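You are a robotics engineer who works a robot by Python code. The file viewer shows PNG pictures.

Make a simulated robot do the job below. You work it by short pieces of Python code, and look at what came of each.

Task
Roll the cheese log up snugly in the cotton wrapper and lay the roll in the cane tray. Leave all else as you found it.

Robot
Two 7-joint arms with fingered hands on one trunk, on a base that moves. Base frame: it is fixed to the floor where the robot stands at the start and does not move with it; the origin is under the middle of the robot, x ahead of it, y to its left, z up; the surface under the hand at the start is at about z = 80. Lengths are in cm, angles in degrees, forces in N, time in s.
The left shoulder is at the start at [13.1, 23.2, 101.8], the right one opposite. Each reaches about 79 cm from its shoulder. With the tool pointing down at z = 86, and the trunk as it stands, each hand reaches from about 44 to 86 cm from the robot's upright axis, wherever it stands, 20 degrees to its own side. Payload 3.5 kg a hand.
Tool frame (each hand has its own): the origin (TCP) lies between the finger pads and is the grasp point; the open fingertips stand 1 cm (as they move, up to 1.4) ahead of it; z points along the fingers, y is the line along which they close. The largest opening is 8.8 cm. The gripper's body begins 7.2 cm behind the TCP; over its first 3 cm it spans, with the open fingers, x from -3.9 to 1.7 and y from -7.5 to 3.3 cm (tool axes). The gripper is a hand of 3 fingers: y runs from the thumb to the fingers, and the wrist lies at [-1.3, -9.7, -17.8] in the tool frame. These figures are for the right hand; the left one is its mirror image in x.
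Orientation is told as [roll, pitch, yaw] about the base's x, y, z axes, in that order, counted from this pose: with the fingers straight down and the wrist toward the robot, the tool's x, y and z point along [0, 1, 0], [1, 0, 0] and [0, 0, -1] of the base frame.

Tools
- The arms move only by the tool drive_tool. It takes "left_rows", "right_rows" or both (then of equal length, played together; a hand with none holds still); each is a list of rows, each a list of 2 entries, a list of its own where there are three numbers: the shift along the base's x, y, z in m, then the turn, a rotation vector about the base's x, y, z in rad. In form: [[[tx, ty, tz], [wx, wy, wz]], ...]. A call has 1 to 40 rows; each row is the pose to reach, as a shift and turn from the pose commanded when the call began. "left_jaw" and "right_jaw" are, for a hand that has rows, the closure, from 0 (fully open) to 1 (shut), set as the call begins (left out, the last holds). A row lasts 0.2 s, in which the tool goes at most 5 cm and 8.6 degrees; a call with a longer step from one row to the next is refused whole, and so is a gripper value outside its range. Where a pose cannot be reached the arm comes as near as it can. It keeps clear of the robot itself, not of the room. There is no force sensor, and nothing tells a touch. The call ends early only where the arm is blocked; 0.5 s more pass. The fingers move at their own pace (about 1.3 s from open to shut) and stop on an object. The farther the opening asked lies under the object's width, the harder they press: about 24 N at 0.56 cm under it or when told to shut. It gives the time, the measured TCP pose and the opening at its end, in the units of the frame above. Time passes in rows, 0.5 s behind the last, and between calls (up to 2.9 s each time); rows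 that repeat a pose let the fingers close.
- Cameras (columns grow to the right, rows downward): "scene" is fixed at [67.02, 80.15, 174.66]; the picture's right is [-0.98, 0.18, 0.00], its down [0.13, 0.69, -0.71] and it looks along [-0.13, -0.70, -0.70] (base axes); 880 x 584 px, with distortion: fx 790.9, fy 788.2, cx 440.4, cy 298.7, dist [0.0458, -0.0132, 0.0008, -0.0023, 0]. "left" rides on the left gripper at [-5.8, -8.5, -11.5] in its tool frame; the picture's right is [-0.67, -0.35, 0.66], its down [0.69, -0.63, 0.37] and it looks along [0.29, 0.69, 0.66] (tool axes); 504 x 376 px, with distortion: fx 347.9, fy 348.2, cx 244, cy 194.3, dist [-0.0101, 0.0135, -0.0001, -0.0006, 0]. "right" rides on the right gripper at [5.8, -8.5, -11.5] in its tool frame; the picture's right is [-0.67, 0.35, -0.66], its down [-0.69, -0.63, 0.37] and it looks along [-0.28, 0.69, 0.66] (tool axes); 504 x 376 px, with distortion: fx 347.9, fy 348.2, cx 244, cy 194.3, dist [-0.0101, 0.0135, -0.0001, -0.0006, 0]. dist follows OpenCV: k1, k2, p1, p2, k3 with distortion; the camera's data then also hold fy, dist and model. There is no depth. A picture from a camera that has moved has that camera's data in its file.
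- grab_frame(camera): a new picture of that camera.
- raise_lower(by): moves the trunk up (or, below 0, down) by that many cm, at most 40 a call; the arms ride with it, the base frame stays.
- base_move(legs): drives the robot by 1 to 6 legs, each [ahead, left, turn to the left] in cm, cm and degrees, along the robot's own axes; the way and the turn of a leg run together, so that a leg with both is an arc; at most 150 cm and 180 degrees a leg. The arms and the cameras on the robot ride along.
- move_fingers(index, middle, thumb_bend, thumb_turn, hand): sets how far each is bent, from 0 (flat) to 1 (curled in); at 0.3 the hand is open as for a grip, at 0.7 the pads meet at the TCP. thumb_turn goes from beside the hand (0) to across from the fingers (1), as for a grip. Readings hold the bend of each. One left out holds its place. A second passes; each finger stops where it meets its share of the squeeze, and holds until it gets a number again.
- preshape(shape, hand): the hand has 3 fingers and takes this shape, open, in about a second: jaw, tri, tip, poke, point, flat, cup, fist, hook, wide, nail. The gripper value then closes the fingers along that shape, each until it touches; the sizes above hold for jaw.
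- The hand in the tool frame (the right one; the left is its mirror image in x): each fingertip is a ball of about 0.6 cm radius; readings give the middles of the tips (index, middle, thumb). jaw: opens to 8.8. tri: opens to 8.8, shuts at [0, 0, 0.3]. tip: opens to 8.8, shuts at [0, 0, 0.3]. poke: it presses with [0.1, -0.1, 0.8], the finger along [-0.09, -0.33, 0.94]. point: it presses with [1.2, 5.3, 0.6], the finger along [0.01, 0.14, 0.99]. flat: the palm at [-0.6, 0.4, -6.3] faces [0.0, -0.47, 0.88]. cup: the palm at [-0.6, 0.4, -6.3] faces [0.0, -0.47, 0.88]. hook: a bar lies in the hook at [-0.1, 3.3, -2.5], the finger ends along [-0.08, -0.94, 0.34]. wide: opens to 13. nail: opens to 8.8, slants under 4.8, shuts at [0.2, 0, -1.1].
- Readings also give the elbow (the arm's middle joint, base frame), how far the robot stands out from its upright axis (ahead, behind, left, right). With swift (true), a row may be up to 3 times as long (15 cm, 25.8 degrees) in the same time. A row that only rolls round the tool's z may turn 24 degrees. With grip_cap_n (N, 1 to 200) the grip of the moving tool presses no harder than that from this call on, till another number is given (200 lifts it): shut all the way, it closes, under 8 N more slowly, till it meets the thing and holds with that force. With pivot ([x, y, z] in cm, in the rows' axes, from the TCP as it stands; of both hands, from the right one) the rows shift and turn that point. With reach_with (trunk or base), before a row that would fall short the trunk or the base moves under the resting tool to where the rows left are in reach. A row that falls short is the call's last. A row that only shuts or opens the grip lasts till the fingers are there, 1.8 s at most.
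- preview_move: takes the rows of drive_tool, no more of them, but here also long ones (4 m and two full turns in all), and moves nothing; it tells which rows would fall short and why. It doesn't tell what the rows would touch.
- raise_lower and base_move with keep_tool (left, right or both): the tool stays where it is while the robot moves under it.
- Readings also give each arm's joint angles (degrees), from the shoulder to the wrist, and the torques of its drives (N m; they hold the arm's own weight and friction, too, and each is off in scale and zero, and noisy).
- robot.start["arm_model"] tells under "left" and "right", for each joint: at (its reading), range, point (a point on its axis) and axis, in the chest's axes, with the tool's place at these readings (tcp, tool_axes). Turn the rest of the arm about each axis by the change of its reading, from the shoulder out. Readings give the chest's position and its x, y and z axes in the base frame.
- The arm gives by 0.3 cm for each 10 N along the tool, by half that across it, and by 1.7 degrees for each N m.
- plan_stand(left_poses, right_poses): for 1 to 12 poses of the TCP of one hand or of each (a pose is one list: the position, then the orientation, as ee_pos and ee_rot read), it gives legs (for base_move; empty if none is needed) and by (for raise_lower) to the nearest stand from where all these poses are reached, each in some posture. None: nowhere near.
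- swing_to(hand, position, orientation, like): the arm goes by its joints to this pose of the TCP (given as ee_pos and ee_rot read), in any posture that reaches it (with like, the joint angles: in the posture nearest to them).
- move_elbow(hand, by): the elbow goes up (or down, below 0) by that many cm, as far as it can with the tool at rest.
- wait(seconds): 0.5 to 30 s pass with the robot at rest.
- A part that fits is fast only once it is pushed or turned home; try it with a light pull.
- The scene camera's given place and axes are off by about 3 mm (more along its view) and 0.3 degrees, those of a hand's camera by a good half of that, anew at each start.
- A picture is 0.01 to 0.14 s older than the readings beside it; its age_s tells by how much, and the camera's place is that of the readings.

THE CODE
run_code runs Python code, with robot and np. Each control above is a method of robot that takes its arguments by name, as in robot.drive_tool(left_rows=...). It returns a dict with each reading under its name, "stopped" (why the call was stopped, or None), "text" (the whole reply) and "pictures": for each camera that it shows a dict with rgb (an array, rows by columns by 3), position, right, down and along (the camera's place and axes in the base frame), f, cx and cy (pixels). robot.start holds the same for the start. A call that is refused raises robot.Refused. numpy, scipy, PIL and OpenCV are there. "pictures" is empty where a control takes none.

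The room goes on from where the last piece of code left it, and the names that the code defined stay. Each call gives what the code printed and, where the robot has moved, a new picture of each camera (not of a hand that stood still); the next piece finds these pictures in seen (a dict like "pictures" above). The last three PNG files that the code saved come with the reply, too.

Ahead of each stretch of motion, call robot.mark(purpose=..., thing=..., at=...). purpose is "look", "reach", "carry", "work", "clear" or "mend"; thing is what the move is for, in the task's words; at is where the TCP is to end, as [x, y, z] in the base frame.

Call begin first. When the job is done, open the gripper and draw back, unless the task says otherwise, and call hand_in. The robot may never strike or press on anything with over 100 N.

Request:
begin()

```text
The code runs in /workdir/runs/start0.
time_s: 0.0
left_ee_pos: [47.42, 11.39, 97.41]
left_ee_rot: [0.0, 0.1, 0.0]
left_grip_width: 8.75
left_shape: jaw
left_bend: [0.3, 0.3, 0.3, 0.97]
left_fingertips: [[-0.55, 4.91, 0.22], [0.93, 5.05, 0.28], [0.03, -5.02, 0.13]]
left_joint angles: [116.7, 68.6, -62.3, 130.6, 119.3, -116.6, 127.0]
left_joint torques: [12.76, 3.39, 5.4, -3.05, -0.46, 0.05, -0.09]
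left_elbow: [35.5, 40.96, 111.32]
right_ee_pos: [50.64, -24.13, 100.44]
right_ee_rot: [0.0, 0.0, 0.0]
right_grip_width: 8.75
right_shape: jaw
right_bend: [0.3, 0.3, 0.3, 0.97]
right_fingertips: [[0.52, 4.88, 0.19], [-0.88, 4.91, 0.34], [-0.03, -4.99, 0.07]]
right_joint angles: [100.0, 89.3, -45.3, 124.6, -129.9, 108.8, -153.8]
right_joint torques: [7.54, 2.98, 5.22, -1.93, -0.36, -0.25, 0.01]
right_elbow: [27.31, -49.02, 109.03]
trunk travel left (down, up): [-10.0, 35.5]
robot x, y, heading: [0.27, 0.18, 0.0]
stands out: [57.0, 24.1, 47.4, 55.4]
chest position: [7.15, -0.08, 100.84]
chest axes: [[0.9448, 0.0002, -0.3277], [0.0, 1.0, 0.0005], [0.3277, -0.0004, 0.9448]]
at 0 s; pictures: scene, right, left
```

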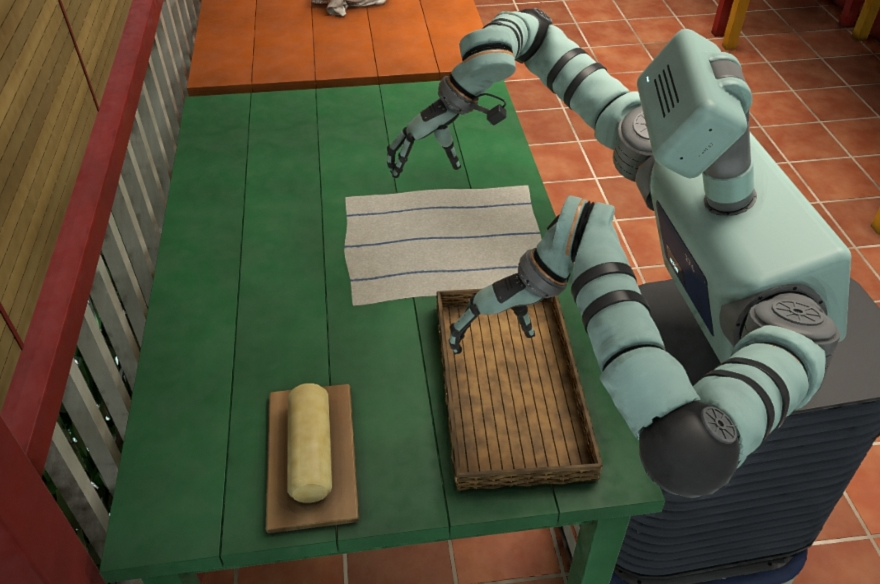

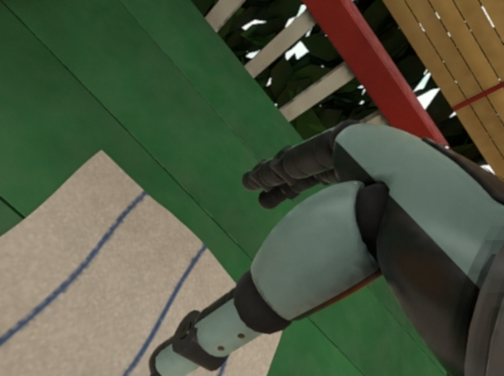

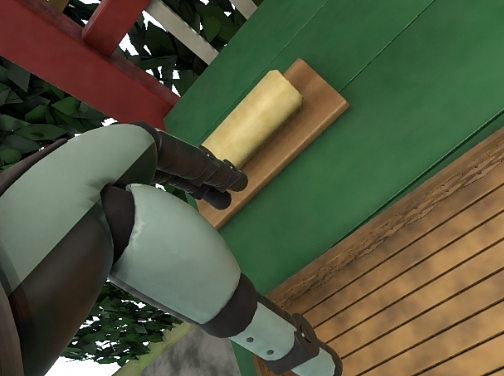

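```python
import cv2, numpy as np
from PIL import Image
S=robot.start
print(S.keys())
for k,v in S['pictures'].items():
    print(k,{a:(b if a!='rgb' else b.shape) for a,b in v.items()})
print(S['arm_model'])
im=S['pictures']['scene']['rgb']
Image.fromarray(im).resize((1760,1168),Image.LANCZOS).save('s0.png')
```

```text
dict_keys(['stopped', 'text', 'time_s', 'left_ee_pos', 'left_ee_rot', 'left_grip_width', 'left_shape', 'left_bend', 'left_fingertips', 'left_joint angles', 'left_joint torques', 'left_elbow', 'right_ee_pos', 'right_ee_rot', 'right_grip_width', 'right_shape', 'right_bend', 'right_fingertips', 'right_joint angles', 'right_joint torques', 'right_elbow', 'trunk travel left (down, up)', 'robot x, y, heading', 'stands out', 'chest position', 'chest axes', 'pictures', 'arm_model'])
scene {'position': array([ 67.02,  80.15, 174.66]), 'right': array([-0.9828,  0.1847,  0.    ]), 'down': array([ 0.1299,  0.6914, -0.7106]), 'along': array([-0.1313, -0.6984, -0.7035]), 'f': 790.9, 'cx': 440.4, 'cy': 298.7, 'fy': 788.2, 'dist': array([ 0.0458, -0.0132,  0.0008, -0.0023,  0.    ]), 'model': 'radial', 'age_s': 0.037, 'rgb': (584, 880, 3)}
right {'position': array([ 42.13, -18.31, 111.91]), 'right': array([ 0.3502, -0.6698,  0.6547]), 'down': array([-0.6283, -0.6864, -0.3661]), 'along': array([ 0.6947, -0.2831, -0.6612]), 'f': 347.9, 'cx': 244.0, 'cy': 194.3, 'fy': 348.2, 'dist': array([-0.0101,  0.0135, -0.0001, -0.0006,  0.    ]), 'model': 'radial', 'age_s': 0.035, 'rgb': (376, 504, 3)}
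left {'position': array([ 39.02,   5.51, 109.05]), 'right': array([-0.3487, -0.6701, -0.6552]), 'down': array([-0.6296,  0.6855, -0.3659]), 'along': array([ 0.6943,  0.2849, -0.6609]), 'f': 347.9, 'cx': 244.0, 'cy': 194.3, 'fy': 348.2, 'dist': array([-0.0101,  0.0135, -0.0001, -0.0006,  0.    ]), 'model': 'radial', 'age_s': 0.018, 'rgb': (376, 504, 3)}
{'left': {'at': [116.69, 68.59, -62.34, 130.61, 119.28, -116.65, 127.03], 'range': [[-66.0, 170.0], [-23.0, 147.0], [-147.0, 147.0], [2.0, 144.0], [-164.0, 164.0], [-164.0, 164.0], [-172.0, 172.0]], 'point': [[3.54, 17.35, 0.01], [5.31, 23.24, 2.77], [10.32, 29.23, 7.29], [23.21, 41.09, 19.39], [24.71, 32.04, 22.2], [23.7, 12.69, 23.71], [28.28, 12.68, 20.66]], 'axis': [[0.0011, -0.9555, -0.2951], [-0.4529, -0.2636, 0.8517], [-0.5553, -0.664, -0.5008], [0.725, -0.0913, -0.6827], [0.052, 0.9956, -0.078], [-0.7998, 0.5207, -0.2986], [-0.8322, 0.0004, 0.5546]], 'slides': [False, False, False, False, False, False, False], 'tcp': [38.73, 11.41, 10.14], 'tool_axes': [[-0.0004, 1.0, -0.0013], [0.9437, 0.0008, 0.3308], [0.3308, -0.0011, -0.9437]]}, 'right': {'at': [99.96, 89.29, -45.29, 124.64, -129.9, 108.81, -153.77], 'range': [[-66.0, 170.0], [-23.0, 147.0], [-147.0, 147.0], [2.0, 144.0], [-164.0, 164.0], [-164.0, 164.0], [-172.0, 172.0]], 'point': [[3.53, -17.25, 0.02], [5.48, -23.3, 2.26], [8.21, -31.37, 5.28], [16.12, -48.91, 14.37], [20.23, -42.27, 19.95], [25.56, -25.23, 27.64], [30.14, -25.24, 24.59]], 'axis': [[-0.0014, -0.9552, 0.2959], [0.177, -0.2915, -0.94], [0.3012, -0.8933, 0.3337], [-0.7851, -0.0336, 0.6185], [0.2741, 0.8766, 0.3956], [0.2041, 0.7761, -0.5967], [0.8323, -0.0006, -0.5543]], 'slides': [False, False, False, False, False, False, False], 'tcp': [40.59, -23.98, 14.06], 'tool_axes': [[-0.0001, 1.0, -0.0012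], [0.9436, 0.0005, 0.3311], [0.3311, -0.0011, -0.9436]]}}
at 0 s; pictures: s0.png
```

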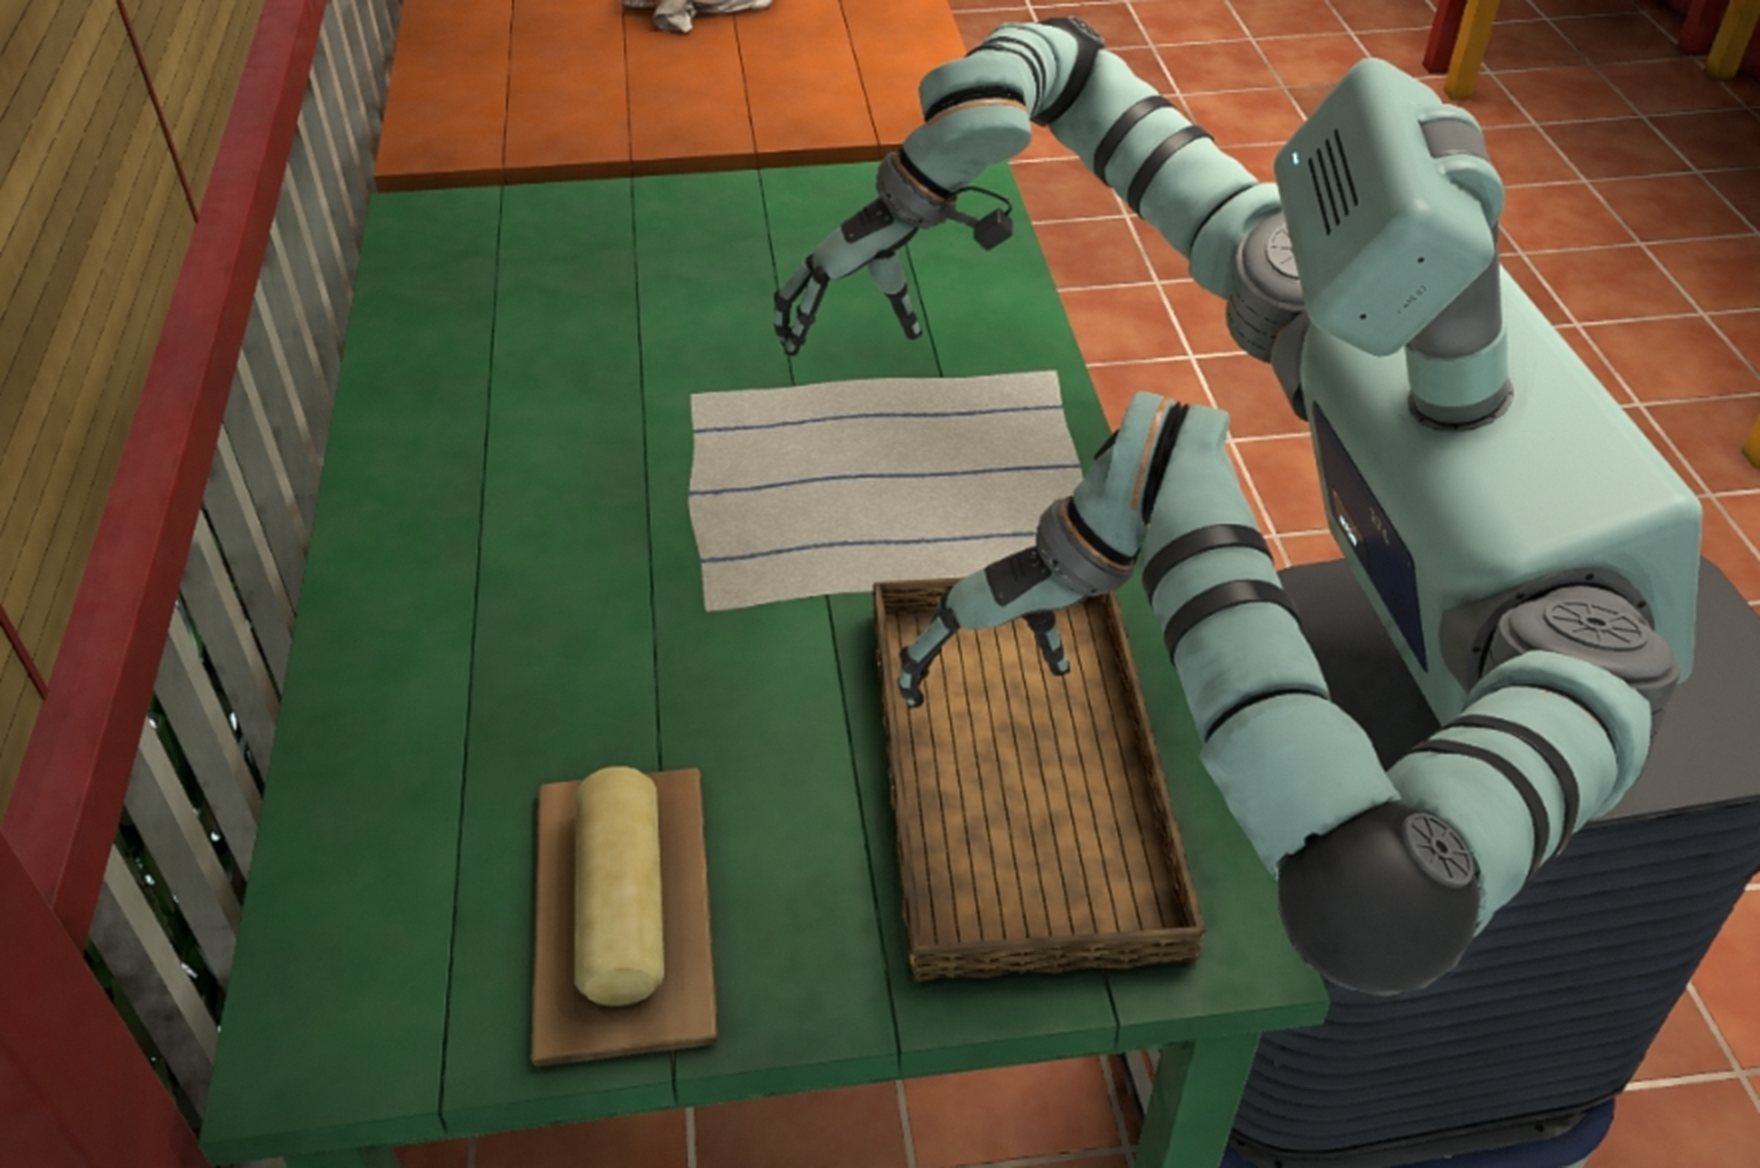

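```python
def K(c): return np.array([[c['f'],0,c['cx']],[0,c.get('fy',c['f']),c['cy']],[0,0,1.]])
def Rm(c): return np.array([c['right'],c['down'],c['along']],float)
def ray(c,u,v):
    p=cv2.undistortPoints(np.array([[[u,v]]],float),K(c),np.array(c['dist'],float))[0,0]
    d=Rm(c).T@np.array([p[0],p[1],1.]); return np.array(c['position'],float),d/np.linalg.norm(d)
def onz(c,u,v,z):
    o,d=ray(c,u,v); return o+d*(z-o[2])/d[2]
def proj(c,P):
    P=np.atleast_2d(np.array(P,float)); Q=(P-c['position'])@Rm(c).T
    return cv2.projectPoints(Q.reshape(-1,1,3),np.zeros(3),np.zeros(3),K(c),np.array(c['dist'],float))[0].reshape(-1,2)
def tri(obs):
    A=np.zeros((3,3));b=np.zeros(3);rs=[]
    for c,u,v in obs:
        o,d=ray(c,u,v);M=np.eye(3)-np.outer(d,d);A+=M;b+=M@o;rs.append((o,M))
    P=np.linalg.solve(A,b);return P,[round(float(np.linalg.norm(M@(P-o))),2) for o,M in rs]
def crop(c,box,s,name,pts=None,grid=20):
    im=c['rgb'] if isinstance(c,dict) else c
    x0,y0,x1,y1=box
    z=cv2.resize(im[y0:y1,x0:x1],None,fx=s,fy=s,interpolation=cv2.INTER_CUBIC).copy()
    if grid:
      for x in range((x0//grid+1)*grid,x1,grid):
        X=int((x-x0+.5)*s);cv2.line(z,(X,0),(X,8),(255,255,0),1);cv2.putText(z,str(x),(X-12,20),0,.4,(255,255,0),1)
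      for y in range((y0//grid+1)*grid,y1,grid):
        Y=int((y-y0+.5)*s);cv2.line(z,(0,Y),(8,Y),(255,255,0),1);cv2.putText(z,str(y),(10,Y+4),0,.4,(255,255,0),1)
    if pts is not None:
        for u,v in pts: cv2.circle(z,(int((u-x0+.5)*s),int((v-y0+.5)*s)),2,(255,0,0),-1)
    Image.fromarray(z).save(name)
np.set_printoptions(precision=2,suppress=True)
P0=S['pictures'];sc=P0['scene']
crop(sc,(240,365,400,545),6,'a.png')
crop(P0['left'],(170,40,380,250),5,'b.png')
crop(P0['right'],(0,120,300,376),4,'c.png')
for n,(u,v) in dict(c_farR=(345.5,197),c_nearR=(528.5,185.5),c_farL=(353,305),c_mid=(345,246),cl=(436,295)).items(): print(n,onz(sc,u,v,80))
for n,(u,v) in dict(t1=(437,291),t2=(455,476),t3=(601,465),t4=(553,289)).items(): print(n,onz(sc,u,v,84))
for n,(u,v) in dict(t2=(457,490),t3=(598,481),tab=(662,500),tab2=(506,85),tab3=(101,570)).items(): print(n,onz(sc,u,v,80))
print(tri([(sc,345.5,197),(P0['right'],102,150.5)]))
```

```text
c_farR [ 62.32 -45.08  80.  ]
c_nearR [ 26.2  -42.14  80.  ]
c_farL [ 64.11 -15.06  80.  ]
c_mid [ 63.9  -30.49  80.  ]
cl [ 49.93 -14.85  80.  ]
t1 [ 50.32 -11.73  84.  ]
t2 [54.37 23.43 84.  ]
t3 [34.8  25.34 84.  ]
t4 [31.42 -8.67 84.  ]
t2 [53.98 23.14 80.  ]
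t3 [34.63 25.31 80.  ]
tab [27.13 29.68 80.  ]
tab2 [ 21.13 -80.92  80.  ]
tab3 [99.87 25.82 80.  ]
(array([ 59.38, -18.77,  95.74]), [5.08, 5.08])
at 0 s; pictures: a.png, b.png, c.png
```

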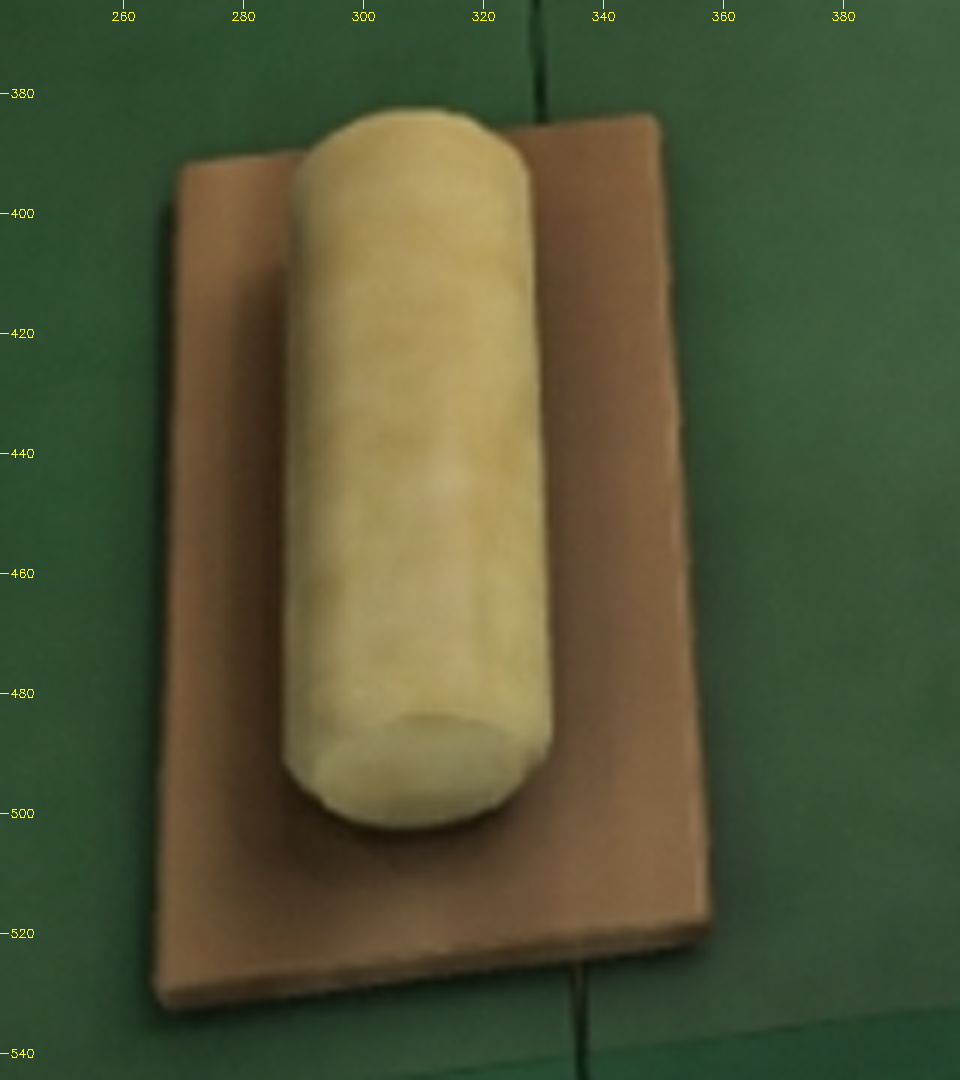

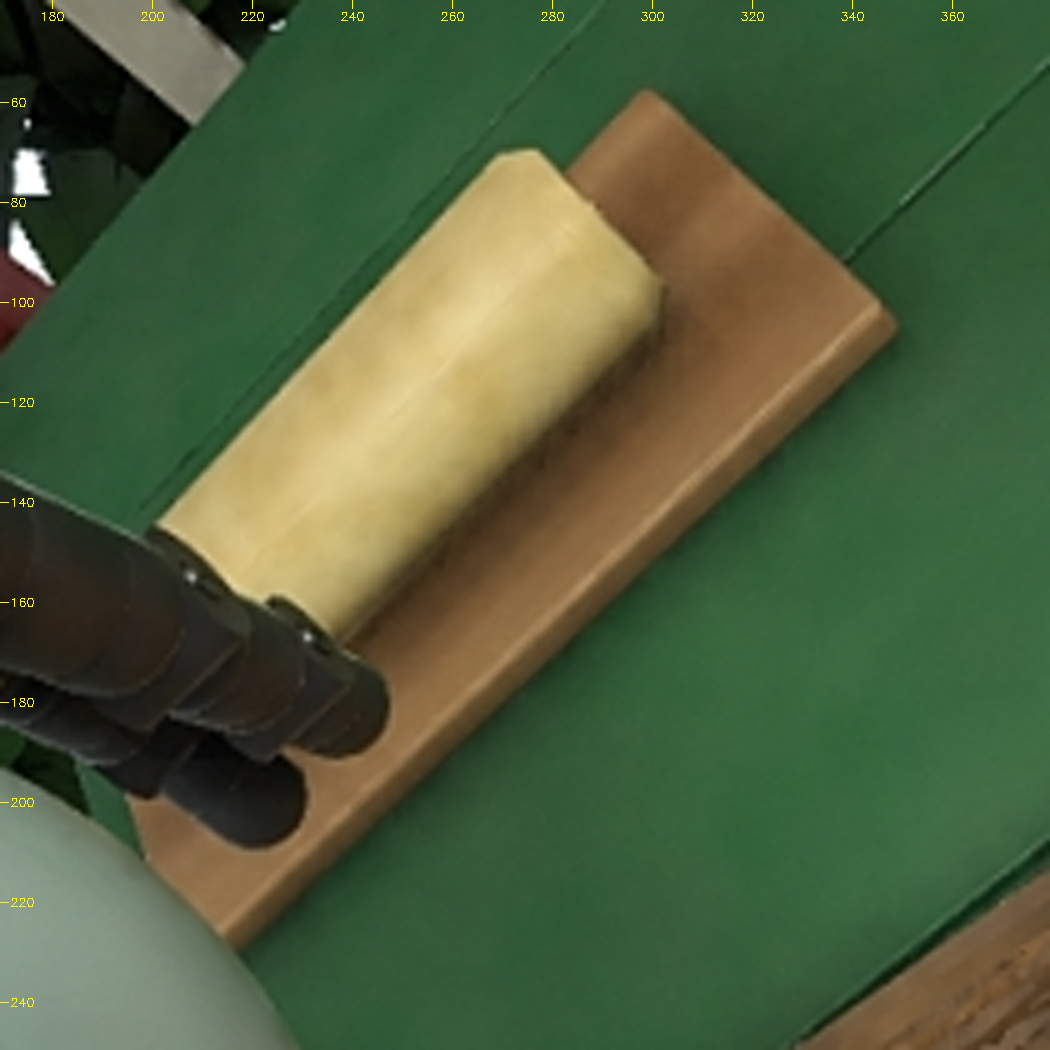

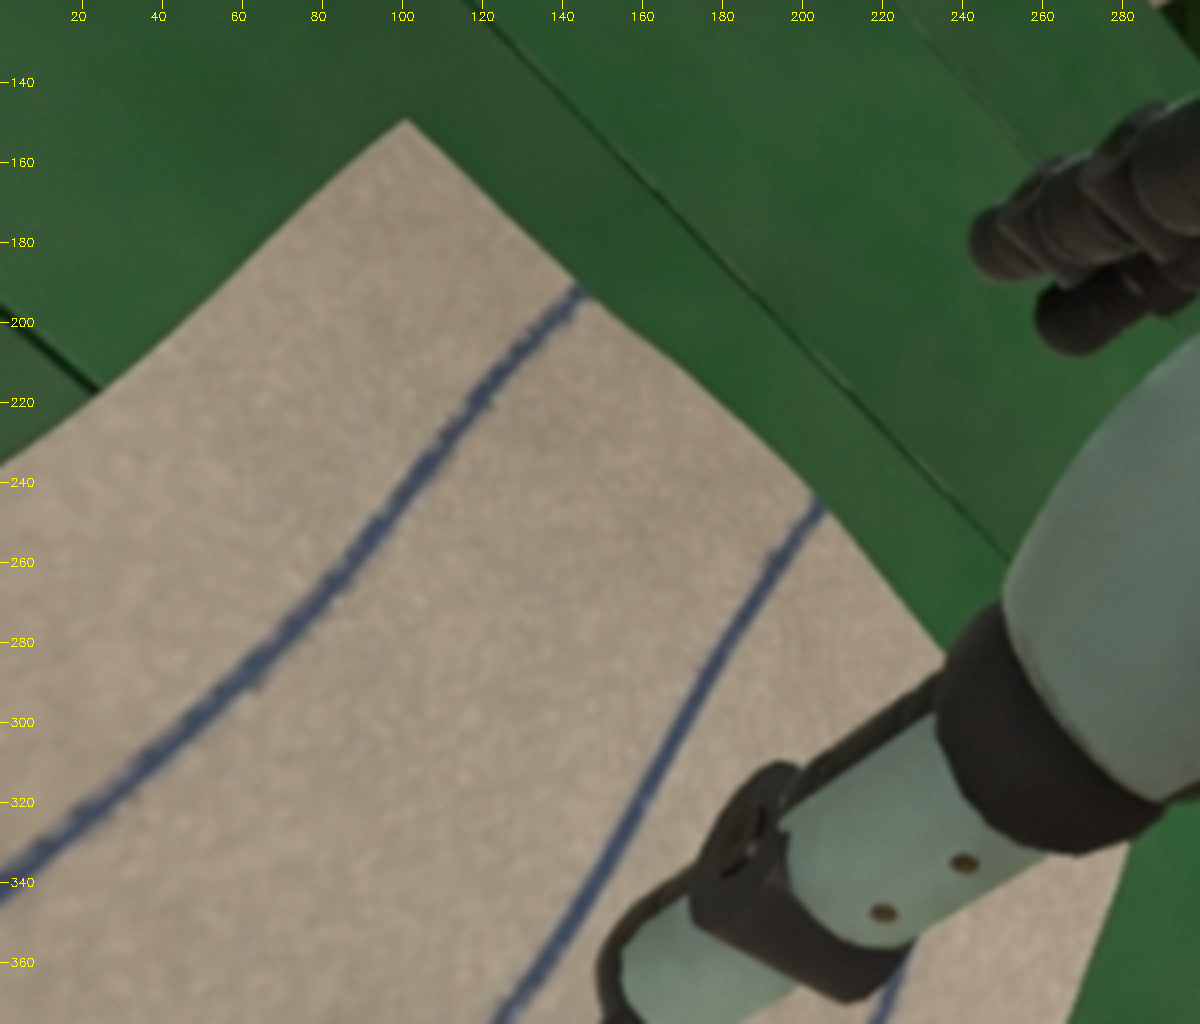

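```python
R0=P0['right'];L0=P0['left']
print(tri([(sc,353,305),(R0,101,149)]))
print(tri([(sc,350.5,280.5),(R0,146,191.5)]))
print(tri([(sc,344.5,246.5),(R0,205,245)]))
print('board',tri([(sc,269,391.5),(L0,299,57)]),tri([(sc,349,383.5),(L0,345.5,100)]),tri([(sc,357.5,517),(L0,213,226)]))
print(onz(L0,349,105,80),onz(sc,357,522,80),onz(sc,266,533,80))
# fit cylinder silhouettes
from scipy.optimize import least_squares
sil=[(sc,287.5,410),(sc,287,440),(sc,286.5,485),(sc,328,400),(sc,330,445),(sc,331.3,480),(L0,267,72),(L0,235,107.5),(L0,202,143.5),(L0,301,105),(L0,270,135),(L0,240,165)]
def res(p):
    a=np.array([p[0],10,p[1]]);d=np.array([np.sin(p[2]),np.cos(p[2]),0]);r=[]
    for c,u,v in sil:
        o,e=ray(c,u,v);n=np.cross(d,e);n/=np.linalg.norm(n);r.append(abs((o-a)@n)-p[3])
    return r
f=least_squares(res,[73,84,0,3]);print(f.x,np.degrees(f.x[2]),np.array(f.fun))
print(onz(sc,309,493,f.x[1]),onz(L0,290,83,f.x[1]), onz(sc,308,383,f.x[1]+2.5))
crop(sc,(330,170,620,500),4,'a.png')
```

```text
(array([ 64.4 , -15.2 ,  80.24]), [0.39, 0.39])
(array([ 64.2 , -21.38,  80.27]), [0.47, 0.47])
(array([ 64.23, -30.29,  80.49]), [0.39, 0.39])
board (array([78.57,  1.63, 81.13]), [0.33, 0.33]) (array([66.75,  2.27, 81.21]), [0.46, 0.46]) (array([68.31, 24.2 , 80.33]), [0.81, 0.81])
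[67.52  1.95 80.  ] [67.88 25.38 80.  ] [79.65 24.7  80.  ]
[72.82 84.2   0.05  2.75] 2.913734600976709 [ 0.08  0.12  0.15  0.12  0.14  0.12 -0.06 -0.13 -0.17 -0.08 -0.15 -0.14]
[73.49 22.5  84.2 ] [72.5  4.6 84.2] [72.27  6.16 86.7 ]
at 0 s; pictures: a.png
```

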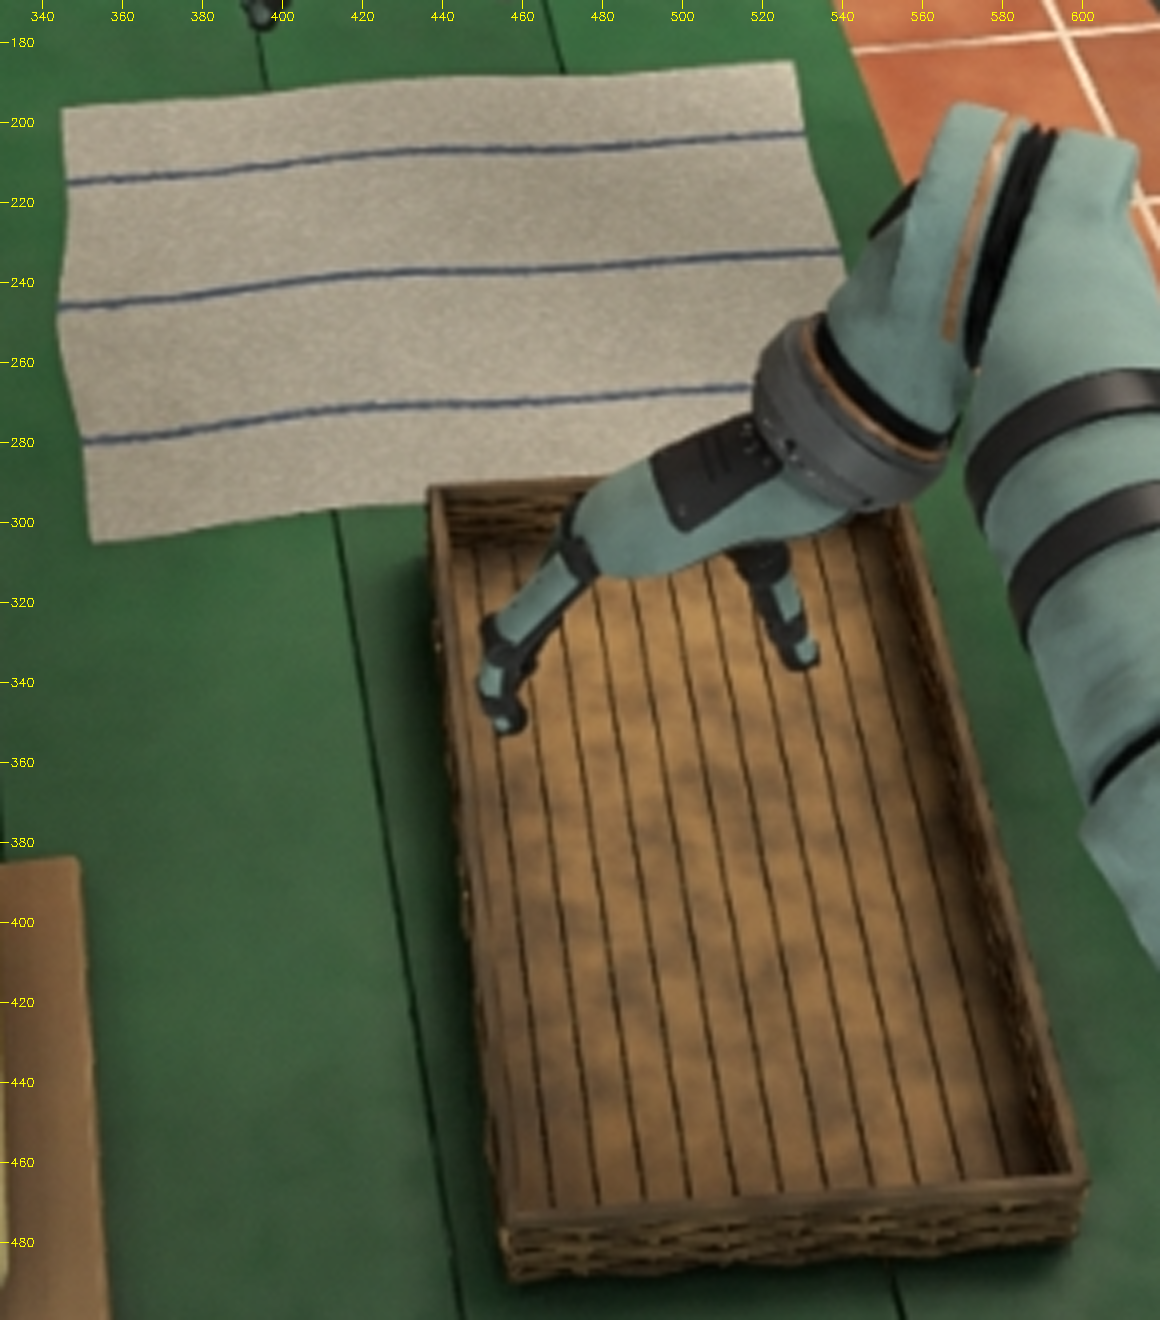

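```python
from scipy.spatial.transform import Rotation as Ro
R00=np.array([[0,1,0],[1,0,0],[0,0,-1.]]).T
def Rt(rpy): return Ro.from_euler('xyz',rpy,degrees=True).as_matrix()@R00
def tips(r,h): return np.array(r[h+'_ee_pos'])+np.array(r[h+'_fingertips'])@Rt(r[h+'_ee_rot']).T
for h in('left','right'): print(tips(S,h),proj(sc,tips(S,h)))
crop(sc,(440,290,550,365),10,'a.png',proj(sc,tips(S,'left')),10)
crop(sc,(375,120,475,190),10,'b.png',proj(sc,tips(S,'right')),10)
crop(L0,(0,0,504,376),2,'c.png',proj(L0,tips(S,'left')),50)
import inspect
print([m for m in dir(robot) if not m.startswith('_')])
```

```text
[[52.33 10.84 97.18]
 [52.47 12.32 97.12]
 [42.4  11.42 97.29]] [[452.74 338.  ]
 [453.89 346.62]
 [526.49 330.51]]
[[ 55.52 -23.61 100.25]
 [ 55.55 -25.01 100.1 ]
 [ 45.65 -24.16 100.37]] [[391.05 171.52]
 [389.67 167.27]
 [451.09 162.37]]
['Refused', 'start']
at 0 s; pictures: a.png, b.png, c.png
```

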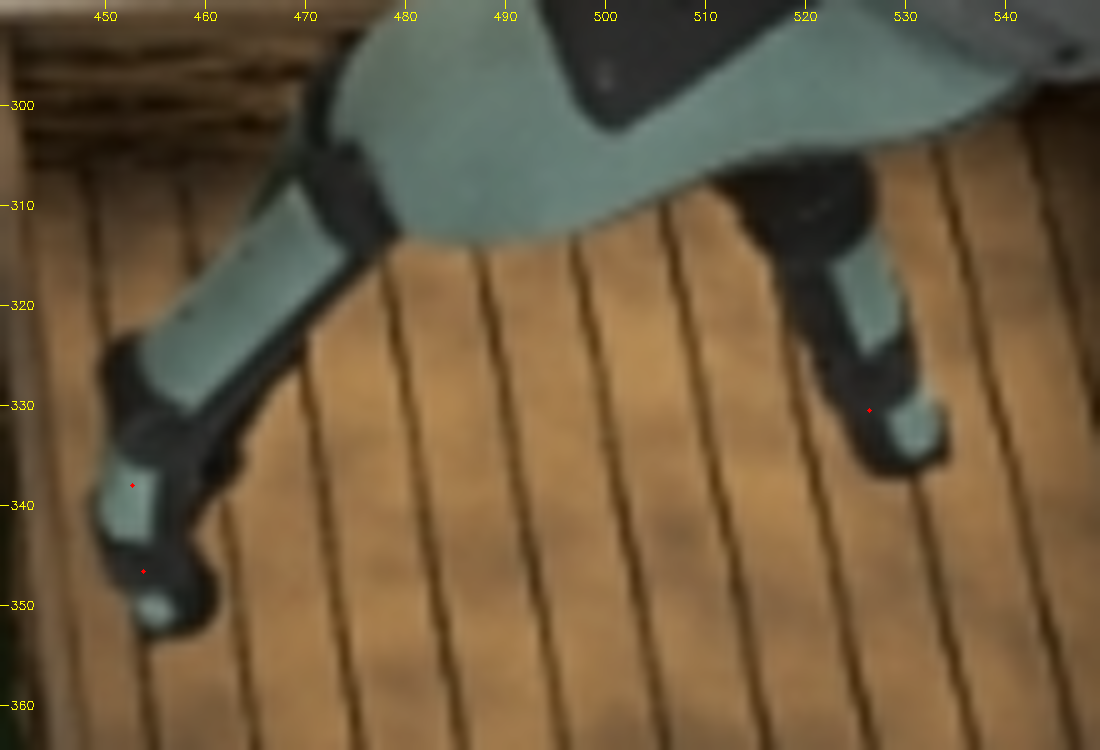

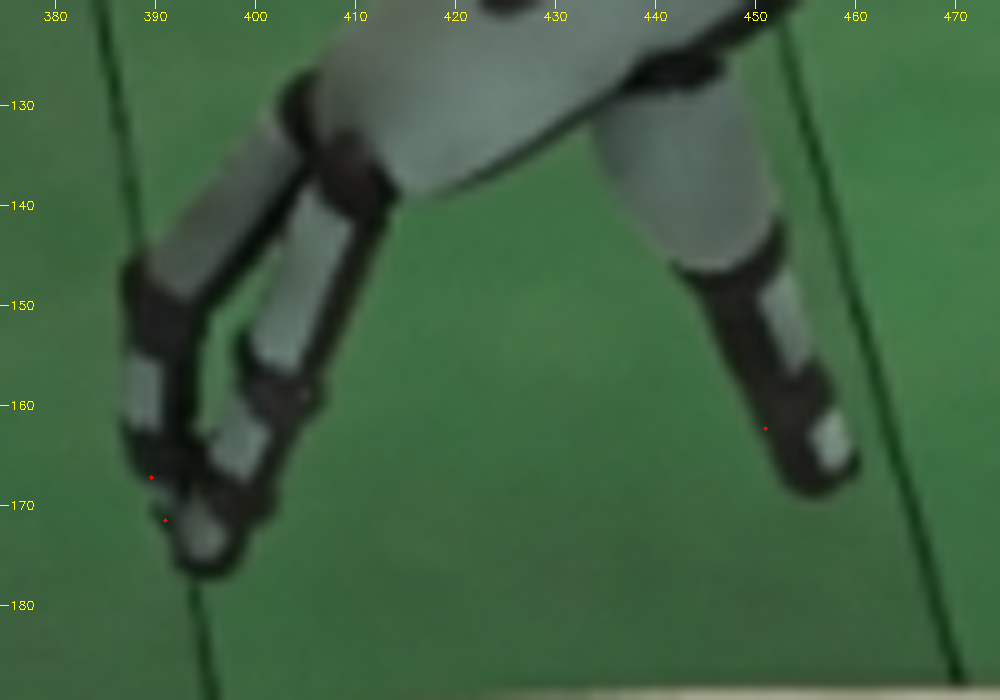

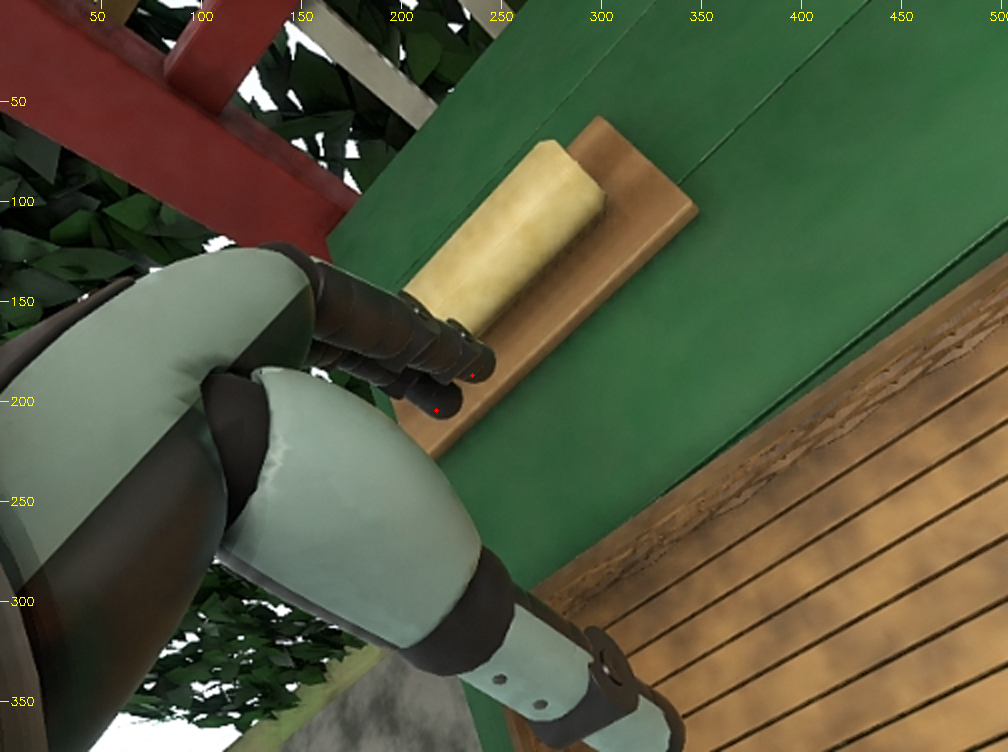

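```python
def adj(c,p):
    c=dict(c);R=Ro.from_rotvec(np.radians(p[3:6])).as_matrix()@Rm(c)
    c['position']=np.array(c['position'])+Rm(c).T@p[:3];c['right'],c['down'],c['along']=R;return c
TL,TR=tips(S,'left'),tips(S,'right')
known=[(TL[1],(456.5,348.7)),(TL[2],(529.5,332.5)),(TR[0],(395.3,173.5)),(TR[2],(456,165))]
shared=[('r',(353,305),(101,149)),('r',(350.5,280.5),(146,191.5)),('r',(344.5,246.5),(205,245)),('l',(269,391.5),(299,57)),('l',(349,383.5),(345.5,100))]
def res(p):
    s=adj(sc,p[:6]);cs={'l':adj(L0,p[6:12]),'r':adj(R0,p[12:18])};r=[]
    for P,uv in known: r+=list((proj(s,P)[0]-uv)/0.7)
    for h,a,b in shared:
        o1,d1=ray(s,*a);o2,d2=ray(cs[h],*b);n=np.cross(d1,d2);n/=np.linalg.norm(n);r.append((o1-o2)@n/0.12)
    r+=list(p[:6]/np.array([.25,.25,.5,.25,.25,.25]))+list(p[6:]/0.13)
    return r
f=least_squares(res,np.zeros(18),diff_step=None,x_scale=0.1);print(f.x,f.fun[:13])
pS,pL,pR=f.x[:6],f.x[6:12],f.x[12:]
def C(c,k): return adj(c,{'scene':pS,'left':pL,'right':pR}[k])
s=C(sc,'scene');l=C(L0,'left');r_=C(R0,'right')
for h,a,b in shared: print(tri([(s,*a),({'l':l,'r':r_}[h],*b)]))
sil2=[(s if c is sc else l,u,v) for c,u,v in sil]
def res2(p):
    a=np.array([p[0],13,p[1]]);d=np.array([np.sin(p[2]),np.cos(p[2]),0]);r=[]
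    for c,u,v in sil2:
        o,e=ray(c,u,v);n=np.cross(d,e);n/=np.linalg.norm(n);r.append(abs((o-a)@n)-p[3])
    return r
g=least_squares(res2,[73,84,0,3]);print(g.x,np.degrees(g.x[2]),np.array(g.fun))
print(onz(s,309,493,g.x[1]),onz(l,290,83,g.x[1]))
for n,(u,v) in dict(farR=(345,196.5),nearR=(528,185),farL=(353,305),farM=(344,246.5),s1=(531,202.7),s2=(539.5,232.5),m1=(440,207),m2=(440,237.3),m3=(440,270.7),e1=(440,188.5),e2=(430,295.5)).items(): print(n,onz(s,u,v,80.1))
for n,(u,v) in dict(t1=(436.5,291),t2=(455,474),t3=(601.5,464),t4=(553,289)).items(): print(n,onz(s,u,v,84))
for n,(u,v) in dict(t2=(457,490),t3=(598,478),tab=(662,500),tab2=(506,85),tab3=(550,205)).items(): print(n,onz(s,u,v,80))
```

```text
[ 0.07 -0.02 -0.21 -0.14  0.3   0.16  0.01  0.14  0.03  0.09 -0.   -0.03
 -0.05  0.02 -0.02  0.01  0.03  0.01] [ 1.23  0.06  0.61  0.53 -0.04  0.47 -1.15 -0.27  0.07 -1.01  0.56  0.34
 -1.39]
(array([ 64.72, -15.35,  80.27]), [0.0, 0.0])
(array([ 64.57, -21.58,  80.24]), [0.06, 0.06])
(array([ 64.69, -30.63,  80.33]), [0.03, 0.03])
(array([79.01,  1.49, 80.92]), [0.02, 0.02])
(array([67.09,  2.13, 81.04]), [0.08, 0.08])
[73.52 83.58  0.05  2.79] 2.664319446584186 [ 0.07  0.11  0.13  0.1   0.13  0.12 -0.06 -0.12 -0.14 -0.05 -0.14 -0.14]
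[73.96 21.82 83.58] [73.07  4.72 83.58]
farR [ 63.17 -45.94  80.1 ]
nearR [ 26.87 -43.14  80.1 ]
farL [ 64.72 -15.52  80.1 ]
farM [ 64.79 -30.96  80.1 ]
s1 [ 27.77 -37.44  80.1 ]
s2 [ 28.56 -28.38  80.1 ]
m1 [ 45.44 -39.32  80.1 ]
m2 [ 47.06 -30.37  80.1 ]
m3 [ 48.71 -21.34  80.1 ]
e1 [ 44.37 -45.18  80.1 ]
e2 [ 51.52 -15.44  80.1 ]
t1 [ 50.92 -12.36  84.  ]
t2 [54.66 22.75 84.  ]
t3 [34.96 24.74 84.  ]
t4 [31.85 -9.34 84.  ]
t2 [54.34 22.76 80.  ]
t3 [34.77 24.38 80.  ]
tab [27.38 29.19 80.  ]
tab2 [ 21.86 -82.26  80.  ]
tab3 [ 24.3  -36.19  80.  ]
at 0 s; pictures: none, as the robot has not moved
```

```python
print('chairs',onz(s,876,232,0),onz(s,730,48,0),onz(s,860,38,0))
def rowsfor(p0,R0_,poses):
    return [[list(map(float,(np.array(p)-p0)/100)),list(map(float,Ro.from_matrix(R@R0_.T).as_rotvec()))] for p,R in poses]
pl,Rl=np.array(S['left_ee_pos']),Rt(S['left_ee_rot']);pr,Rr=np.array(S['right_ee_pos']),Rt(S['right_ee_rot'])
r=robot.preview_move(left_rows=rowsfor(pl,Rl,[((72,13.3,93),Rt([0,0,-2.7])),((73.5,13.3,83.3),Rt([0,0,-2.7])),((73.5,13.3,93),Rt([0,0,-2.7]))]));print(r['text'])
for B in [(-12,-29),(-16,-29),(-20,-29)]:
    b=np.array([B[0],B[1],0])
    Lp=[((73.5+B[0],13.3+B[1],93),[0,0,-3]),((44,-29.8,92),[0,0,-4]),((44,-29.8,82.6),[0,0,-4]),((44,-29.8,90),[0,0,-4]),((31,-20,86),[0,0,-4]),((31,-20,80.9),[0,0,-4]),((38,-20.5,91),[0,0,-4]),((50,-21.3,86),[0,0,-4]),((50,-20,94),[0,0,-4])]
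    Rp=[((30,-37,86),[0,0,-4]),((30,-37,80.9),[0,0,-4]),((37,-37.5,91),[0,0,-4]),((49,-38.3,86),[0,0,-4]),((49,-38.3,94),[0,0,-4]),((38,-29.5,84),[0,-28,-4]),((38,-29.5,81),[0,-28,-4]),((56,-30.5,81),[0,-28,-4]),((66,-31,81),[0,-28,-4]),((62,-31,83),[0,0,-4])]
    print(B)
    print(robot.preview_move(left_rows=rowsfor(pl,Rl,[(np.array(p)-b,Rt(o)) for p,o in Lp]))['text'])
    print(robot.preview_move(right_rows=rowsfor(pr,Rr,[(np.array(p)-b,Rt(o)) for p,o in Rp]))['text'])
print(Rt([0,-28,0])@np.array([0,-.47,.88]))
```

```text
chairs [-116.4   -99.58    0.  ] [-125.11 -232.44    0.  ] [-187.68 -229.67    0.  ]
every row is in reach
left fingertips at the last pose, as now bent (base frame): [[78.4, 12.5, 93.0], [78.5, 13.9, 92.9], [68.5, 13.5, 93.1]]
(-12, -29)
every row is in reach
left fingertips at the last pose, as now bent (base frame): [[66.9, 8.1, 94.0], [67.1, 9.5, 93.9], [57.0, 9.3, 94.1]]
every row is in reach
right fingertips at the last pose, as now bent (base frame): [[78.8, -1.7, 83.0], [78.8, -3.1, 82.9], [68.9, -1.6, 83.1]]
(-16, -29)
every row is in reach
left fingertips at the last pose, as now bent (base frame): [[70.9, 8.1, 94.0], [71.1, 9.5, 93.9], [61.0, 9.3, 94.1]]
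every row is in reach
right fingertips at the last pose, as now bent (base frame): [[82.8, -1.7, 83.0], [82.8, -3.1, 82.9], [72.9, -1.6, 83.1]]
(-20, -29)
every row is in reach
left fingertips at the last pose, as now bent (base frame): [[74.9, 8.1, 94.0], [75.1, 9.5, 93.9], [65.0, 9.3, 94.1]]
right hand would fall short: row 9, 10 (row 9: the arm is stretched; short by 1.3 cm and 0.0 degrees; the last pose is in reach with the trunk moved by -10.0 cm; with reach_with the robot looks for a place from which the rows are in reach)
right fingertips at the last pose, as now bent (base frame): [[86.8, -1.7, 83.0], [86.8, -3.1, 82.9], [76.9, -1.6, 83.1]]
[-0.  0. -1.]
at 0 s; pictures: scene
```

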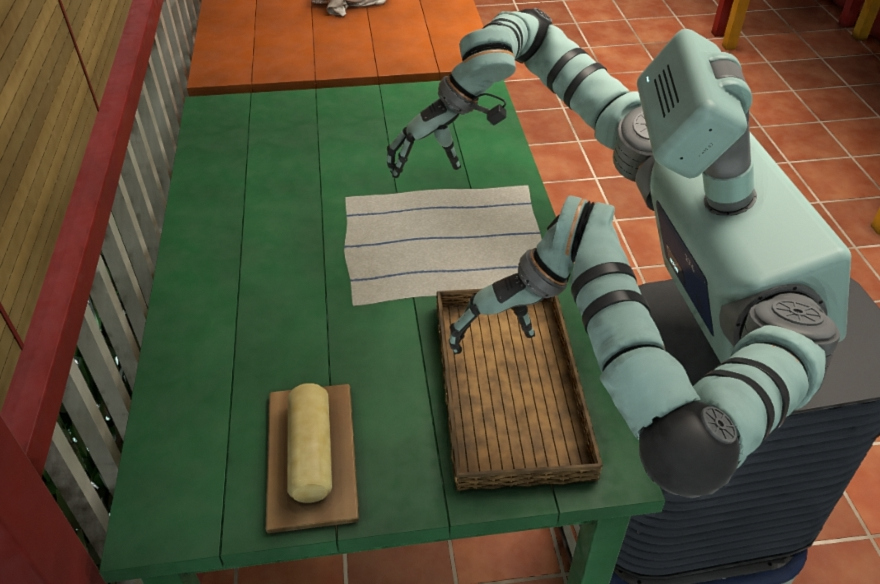

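```python
from scipy.interpolate import PchipInterpolator
last=S
cmd={h:(np.array(S[h+'_ee_pos'],float),Rt(S[h+'_ee_rot'])) for h in('left','right')}
def sync(r,hs=('left','right')):
    for h in hs: cmd[h]=(np.array(r[h+'_ee_pos'],float),Rt(r[h+'_ee_rot']))
def path(h,wps,n=None,v=3.5,w=6.,ease=True):
    p0,Ra=cmd[h];X=[np.zeros(6)]
    for p,o in wps:
        R=o if np.ndim(o)==2 else Rt(o)
        X.append(np.r_[np.array(p,float)-p0,np.degrees(Ro.from_matrix(R@Ra.T).as_rotvec())])
    X=np.array(X);D=np.diff(X,axis=0)
    t=np.r_[0,np.cumsum(np.maximum(np.maximum(np.linalg.norm(D[:,:3],axis=1)/v,np.linalg.norm(D[:,3:],axis=1)/w),1e-3))]
    f=PchipInterpolator(t,X) if len(t)>2 else (lambda q:np.outer(q/t[-1],X[1]))
    if n is None: n=max(2,int(np.ceil(t[-1]*(1.25 if ease else 1))))
    q=np.arange(1,n+1)/n
    if ease: q=0.5*q+0.5*(3*q*q-2*q**3)
    return [[list(map(float,x[:3]/100)),list(map(float,np.radians(x[3:])))] for x in f(q*t[-1])]
def show(r,hs=('left','right')):
    print('t',r['time_s'],'stopped',r['stopped'])
    for h in hs: print(h,r[h+'_ee_pos'],r[h+'_ee_rot'],'w',r[h+'_grip_width'],'bend',r[h+'_bend'],'cmd',cmd[h][0],'\n  tips',tips(r,h).round(2).tolist(),'\n  q',r[h+'_joint angles'],'tau',r[h+'_joint torques'])
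def drive(rows,**kw):
    global last
    r=robot.drive_tool(**{h+'_rows':x for h,x in rows.items()},**kw)
    for h,x in rows.items():
        p0,Ra=cmd[h];cmd[h]=(p0+100*np.array(x[-1][0]),Ro.from_rotvec(x[-1][1]).as_matrix()@Ra)
    last=r;show(r,tuple(rows))
    if r['stopped']: print(r['text']);sync(r,tuple(rows))
    return r
def go(left=None,right=None,v=3.5,w=6.,n=None,**kw):
    W={h:x for h,x in(('left',left),('right',right)) if x}
    n=n or max(len(path(h,x,v=v,w=w)) for h,x in W.items())
    return drive({h:path(h,x,n=n,v=v,w=w) for h,x in W.items()},**kw)
Z=[[0,0,0],[0,0,0]]
robot.mark(purpose='reach',thing='cheese log',at=[73.5,13.3,83.4])
r=go(left=[((66,12.8,95.5),[0,0,-2]),((73.5,13.3,90),[0,0,-2.7])])
print(r['text'])
```

```text
t 3.5 stopped None
left [73.45, 13.23, 90.3] [-0.2, 0.0, -2.4] w 8.75 bend [0.3, 0.3, 0.3, 0.97] cmd [73.5 13.3 90. ] 
  tips [[78.33, 12.47, 90.08], [78.53, 13.95, 90.02], [68.44, 13.47, 90.17]] 
  q [100.0, 44.8, -54.8, 70.0, 85.9, -92.1, 70.1] tau [20.42, 5.6, 6.2, 0.54, -0.14, 0.3, -0.05]
time_s: 3.5
left_ee_pos: [73.45, 13.23, 90.3]
left_ee_rot: [-0.2, 0.0, -2.4]
left_grip_width: 8.75
left_shape: jaw
left_bend: [0.3, 0.3, 0.3, 0.97]
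left_fingertips: [[-0.55, 4.91, 0.22], [0.93, 5.05, 0.28], [0.03, -5.02, 0.13]]
left_joint angles: [100.0, 44.8, -54.8, 70.0, 85.9, -92.1, 70.1]
left_joint torques: [20.42, 5.6, 6.2, 0.54, -0.14, 0.3, -0.05]
left_elbow: [42.14, 32.7, 101.24]
right_ee_pos: [50.65, -24.16, 100.48]
right_ee_rot: [0.0, 0.1, 0.0]
right_grip_width: 8.76
right_shape: jaw
right_bend: [0.3, 0.3, 0.3, 0.97]
right_fingertips: [[0.52, 4.88, 0.19], [-0.88, 4.91, 0.34], [-0.03, -4.99, 0.07]]
right_joint angles: [100.3, 89.4, -45.2, 124.6, -129.7, 109.1, -154.0]
right_joint torques: [7.51, 3.06, 5.04, -1.97, -0.37, -0.33, 0.01]
right_elbow: [27.07, -49.08, 109.18]
left joints allow a turn about the tool's z of: [70.0, -70.0]
trunk travel left (down, up): [-10.0, 35.5]
robot x, y, heading: [0.27, 0.18, 0.0]
stands out: [79.9, 24.1, 40.1, 55.5]
chest position: [7.4, -0.03, 100.91]
chest axes: [[0.944, 0.0002, -0.3299], [0.0, 1.0, 0.0006], [0.3299, -0.0006, 0.944]]
at 3 s; pictures: scene, left
```

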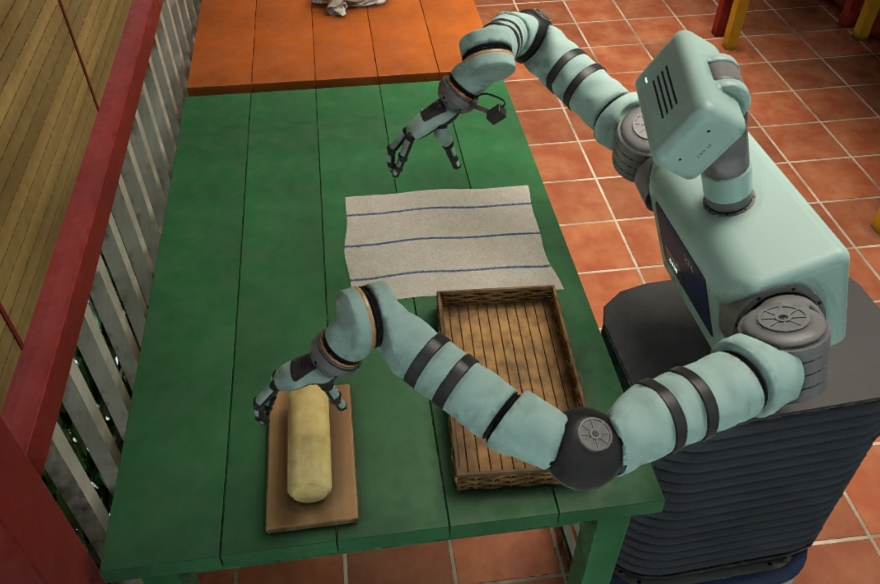

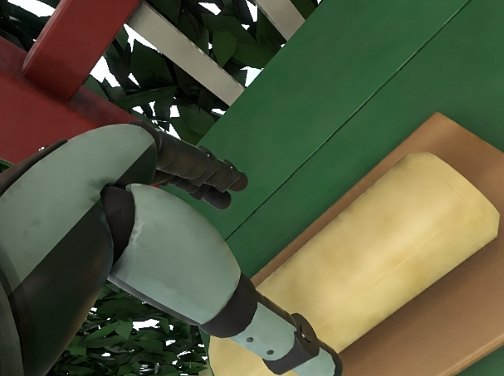

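```python
P1=dict(seen);l1=C(P1['left'],'left');s1=C(P1['scene'],'scene')
def cyl(c,yaw,R,L,ch=0.5):
    d=np.array([-np.sin(np.radians(yaw)),np.cos(np.radians(yaw)),0]);e=np.array([d[1],-d[0],0]);P=[]
    for t,rr in((-L/2,R-ch),(-L/2+ch,R),(0,R),(L/2-ch,R),(L/2,R-ch)):
        for a in np.linspace(0,2*np.pi,36,endpoint=False): P.append(np.array(c)+t*d+rr*(np.cos(a)*e+np.sin(a)*np.array([0,0,1])))
    return np.array(P)
M=cyl((73.5,13.3,83.75),-2.7,2.85,17.2)
crop(l1,(190,100,504,376),4,'a.png',proj(l1,M))
crop(s1,(240,340,400,545),6,'b.png',np.r_[proj(s1,M),proj(s1,tips(last,'left'))])
crop(s1,(330,170,600,320),5,'c.png')
```

```text
at 3 s; pictures: a.png, b.png, c.png
```

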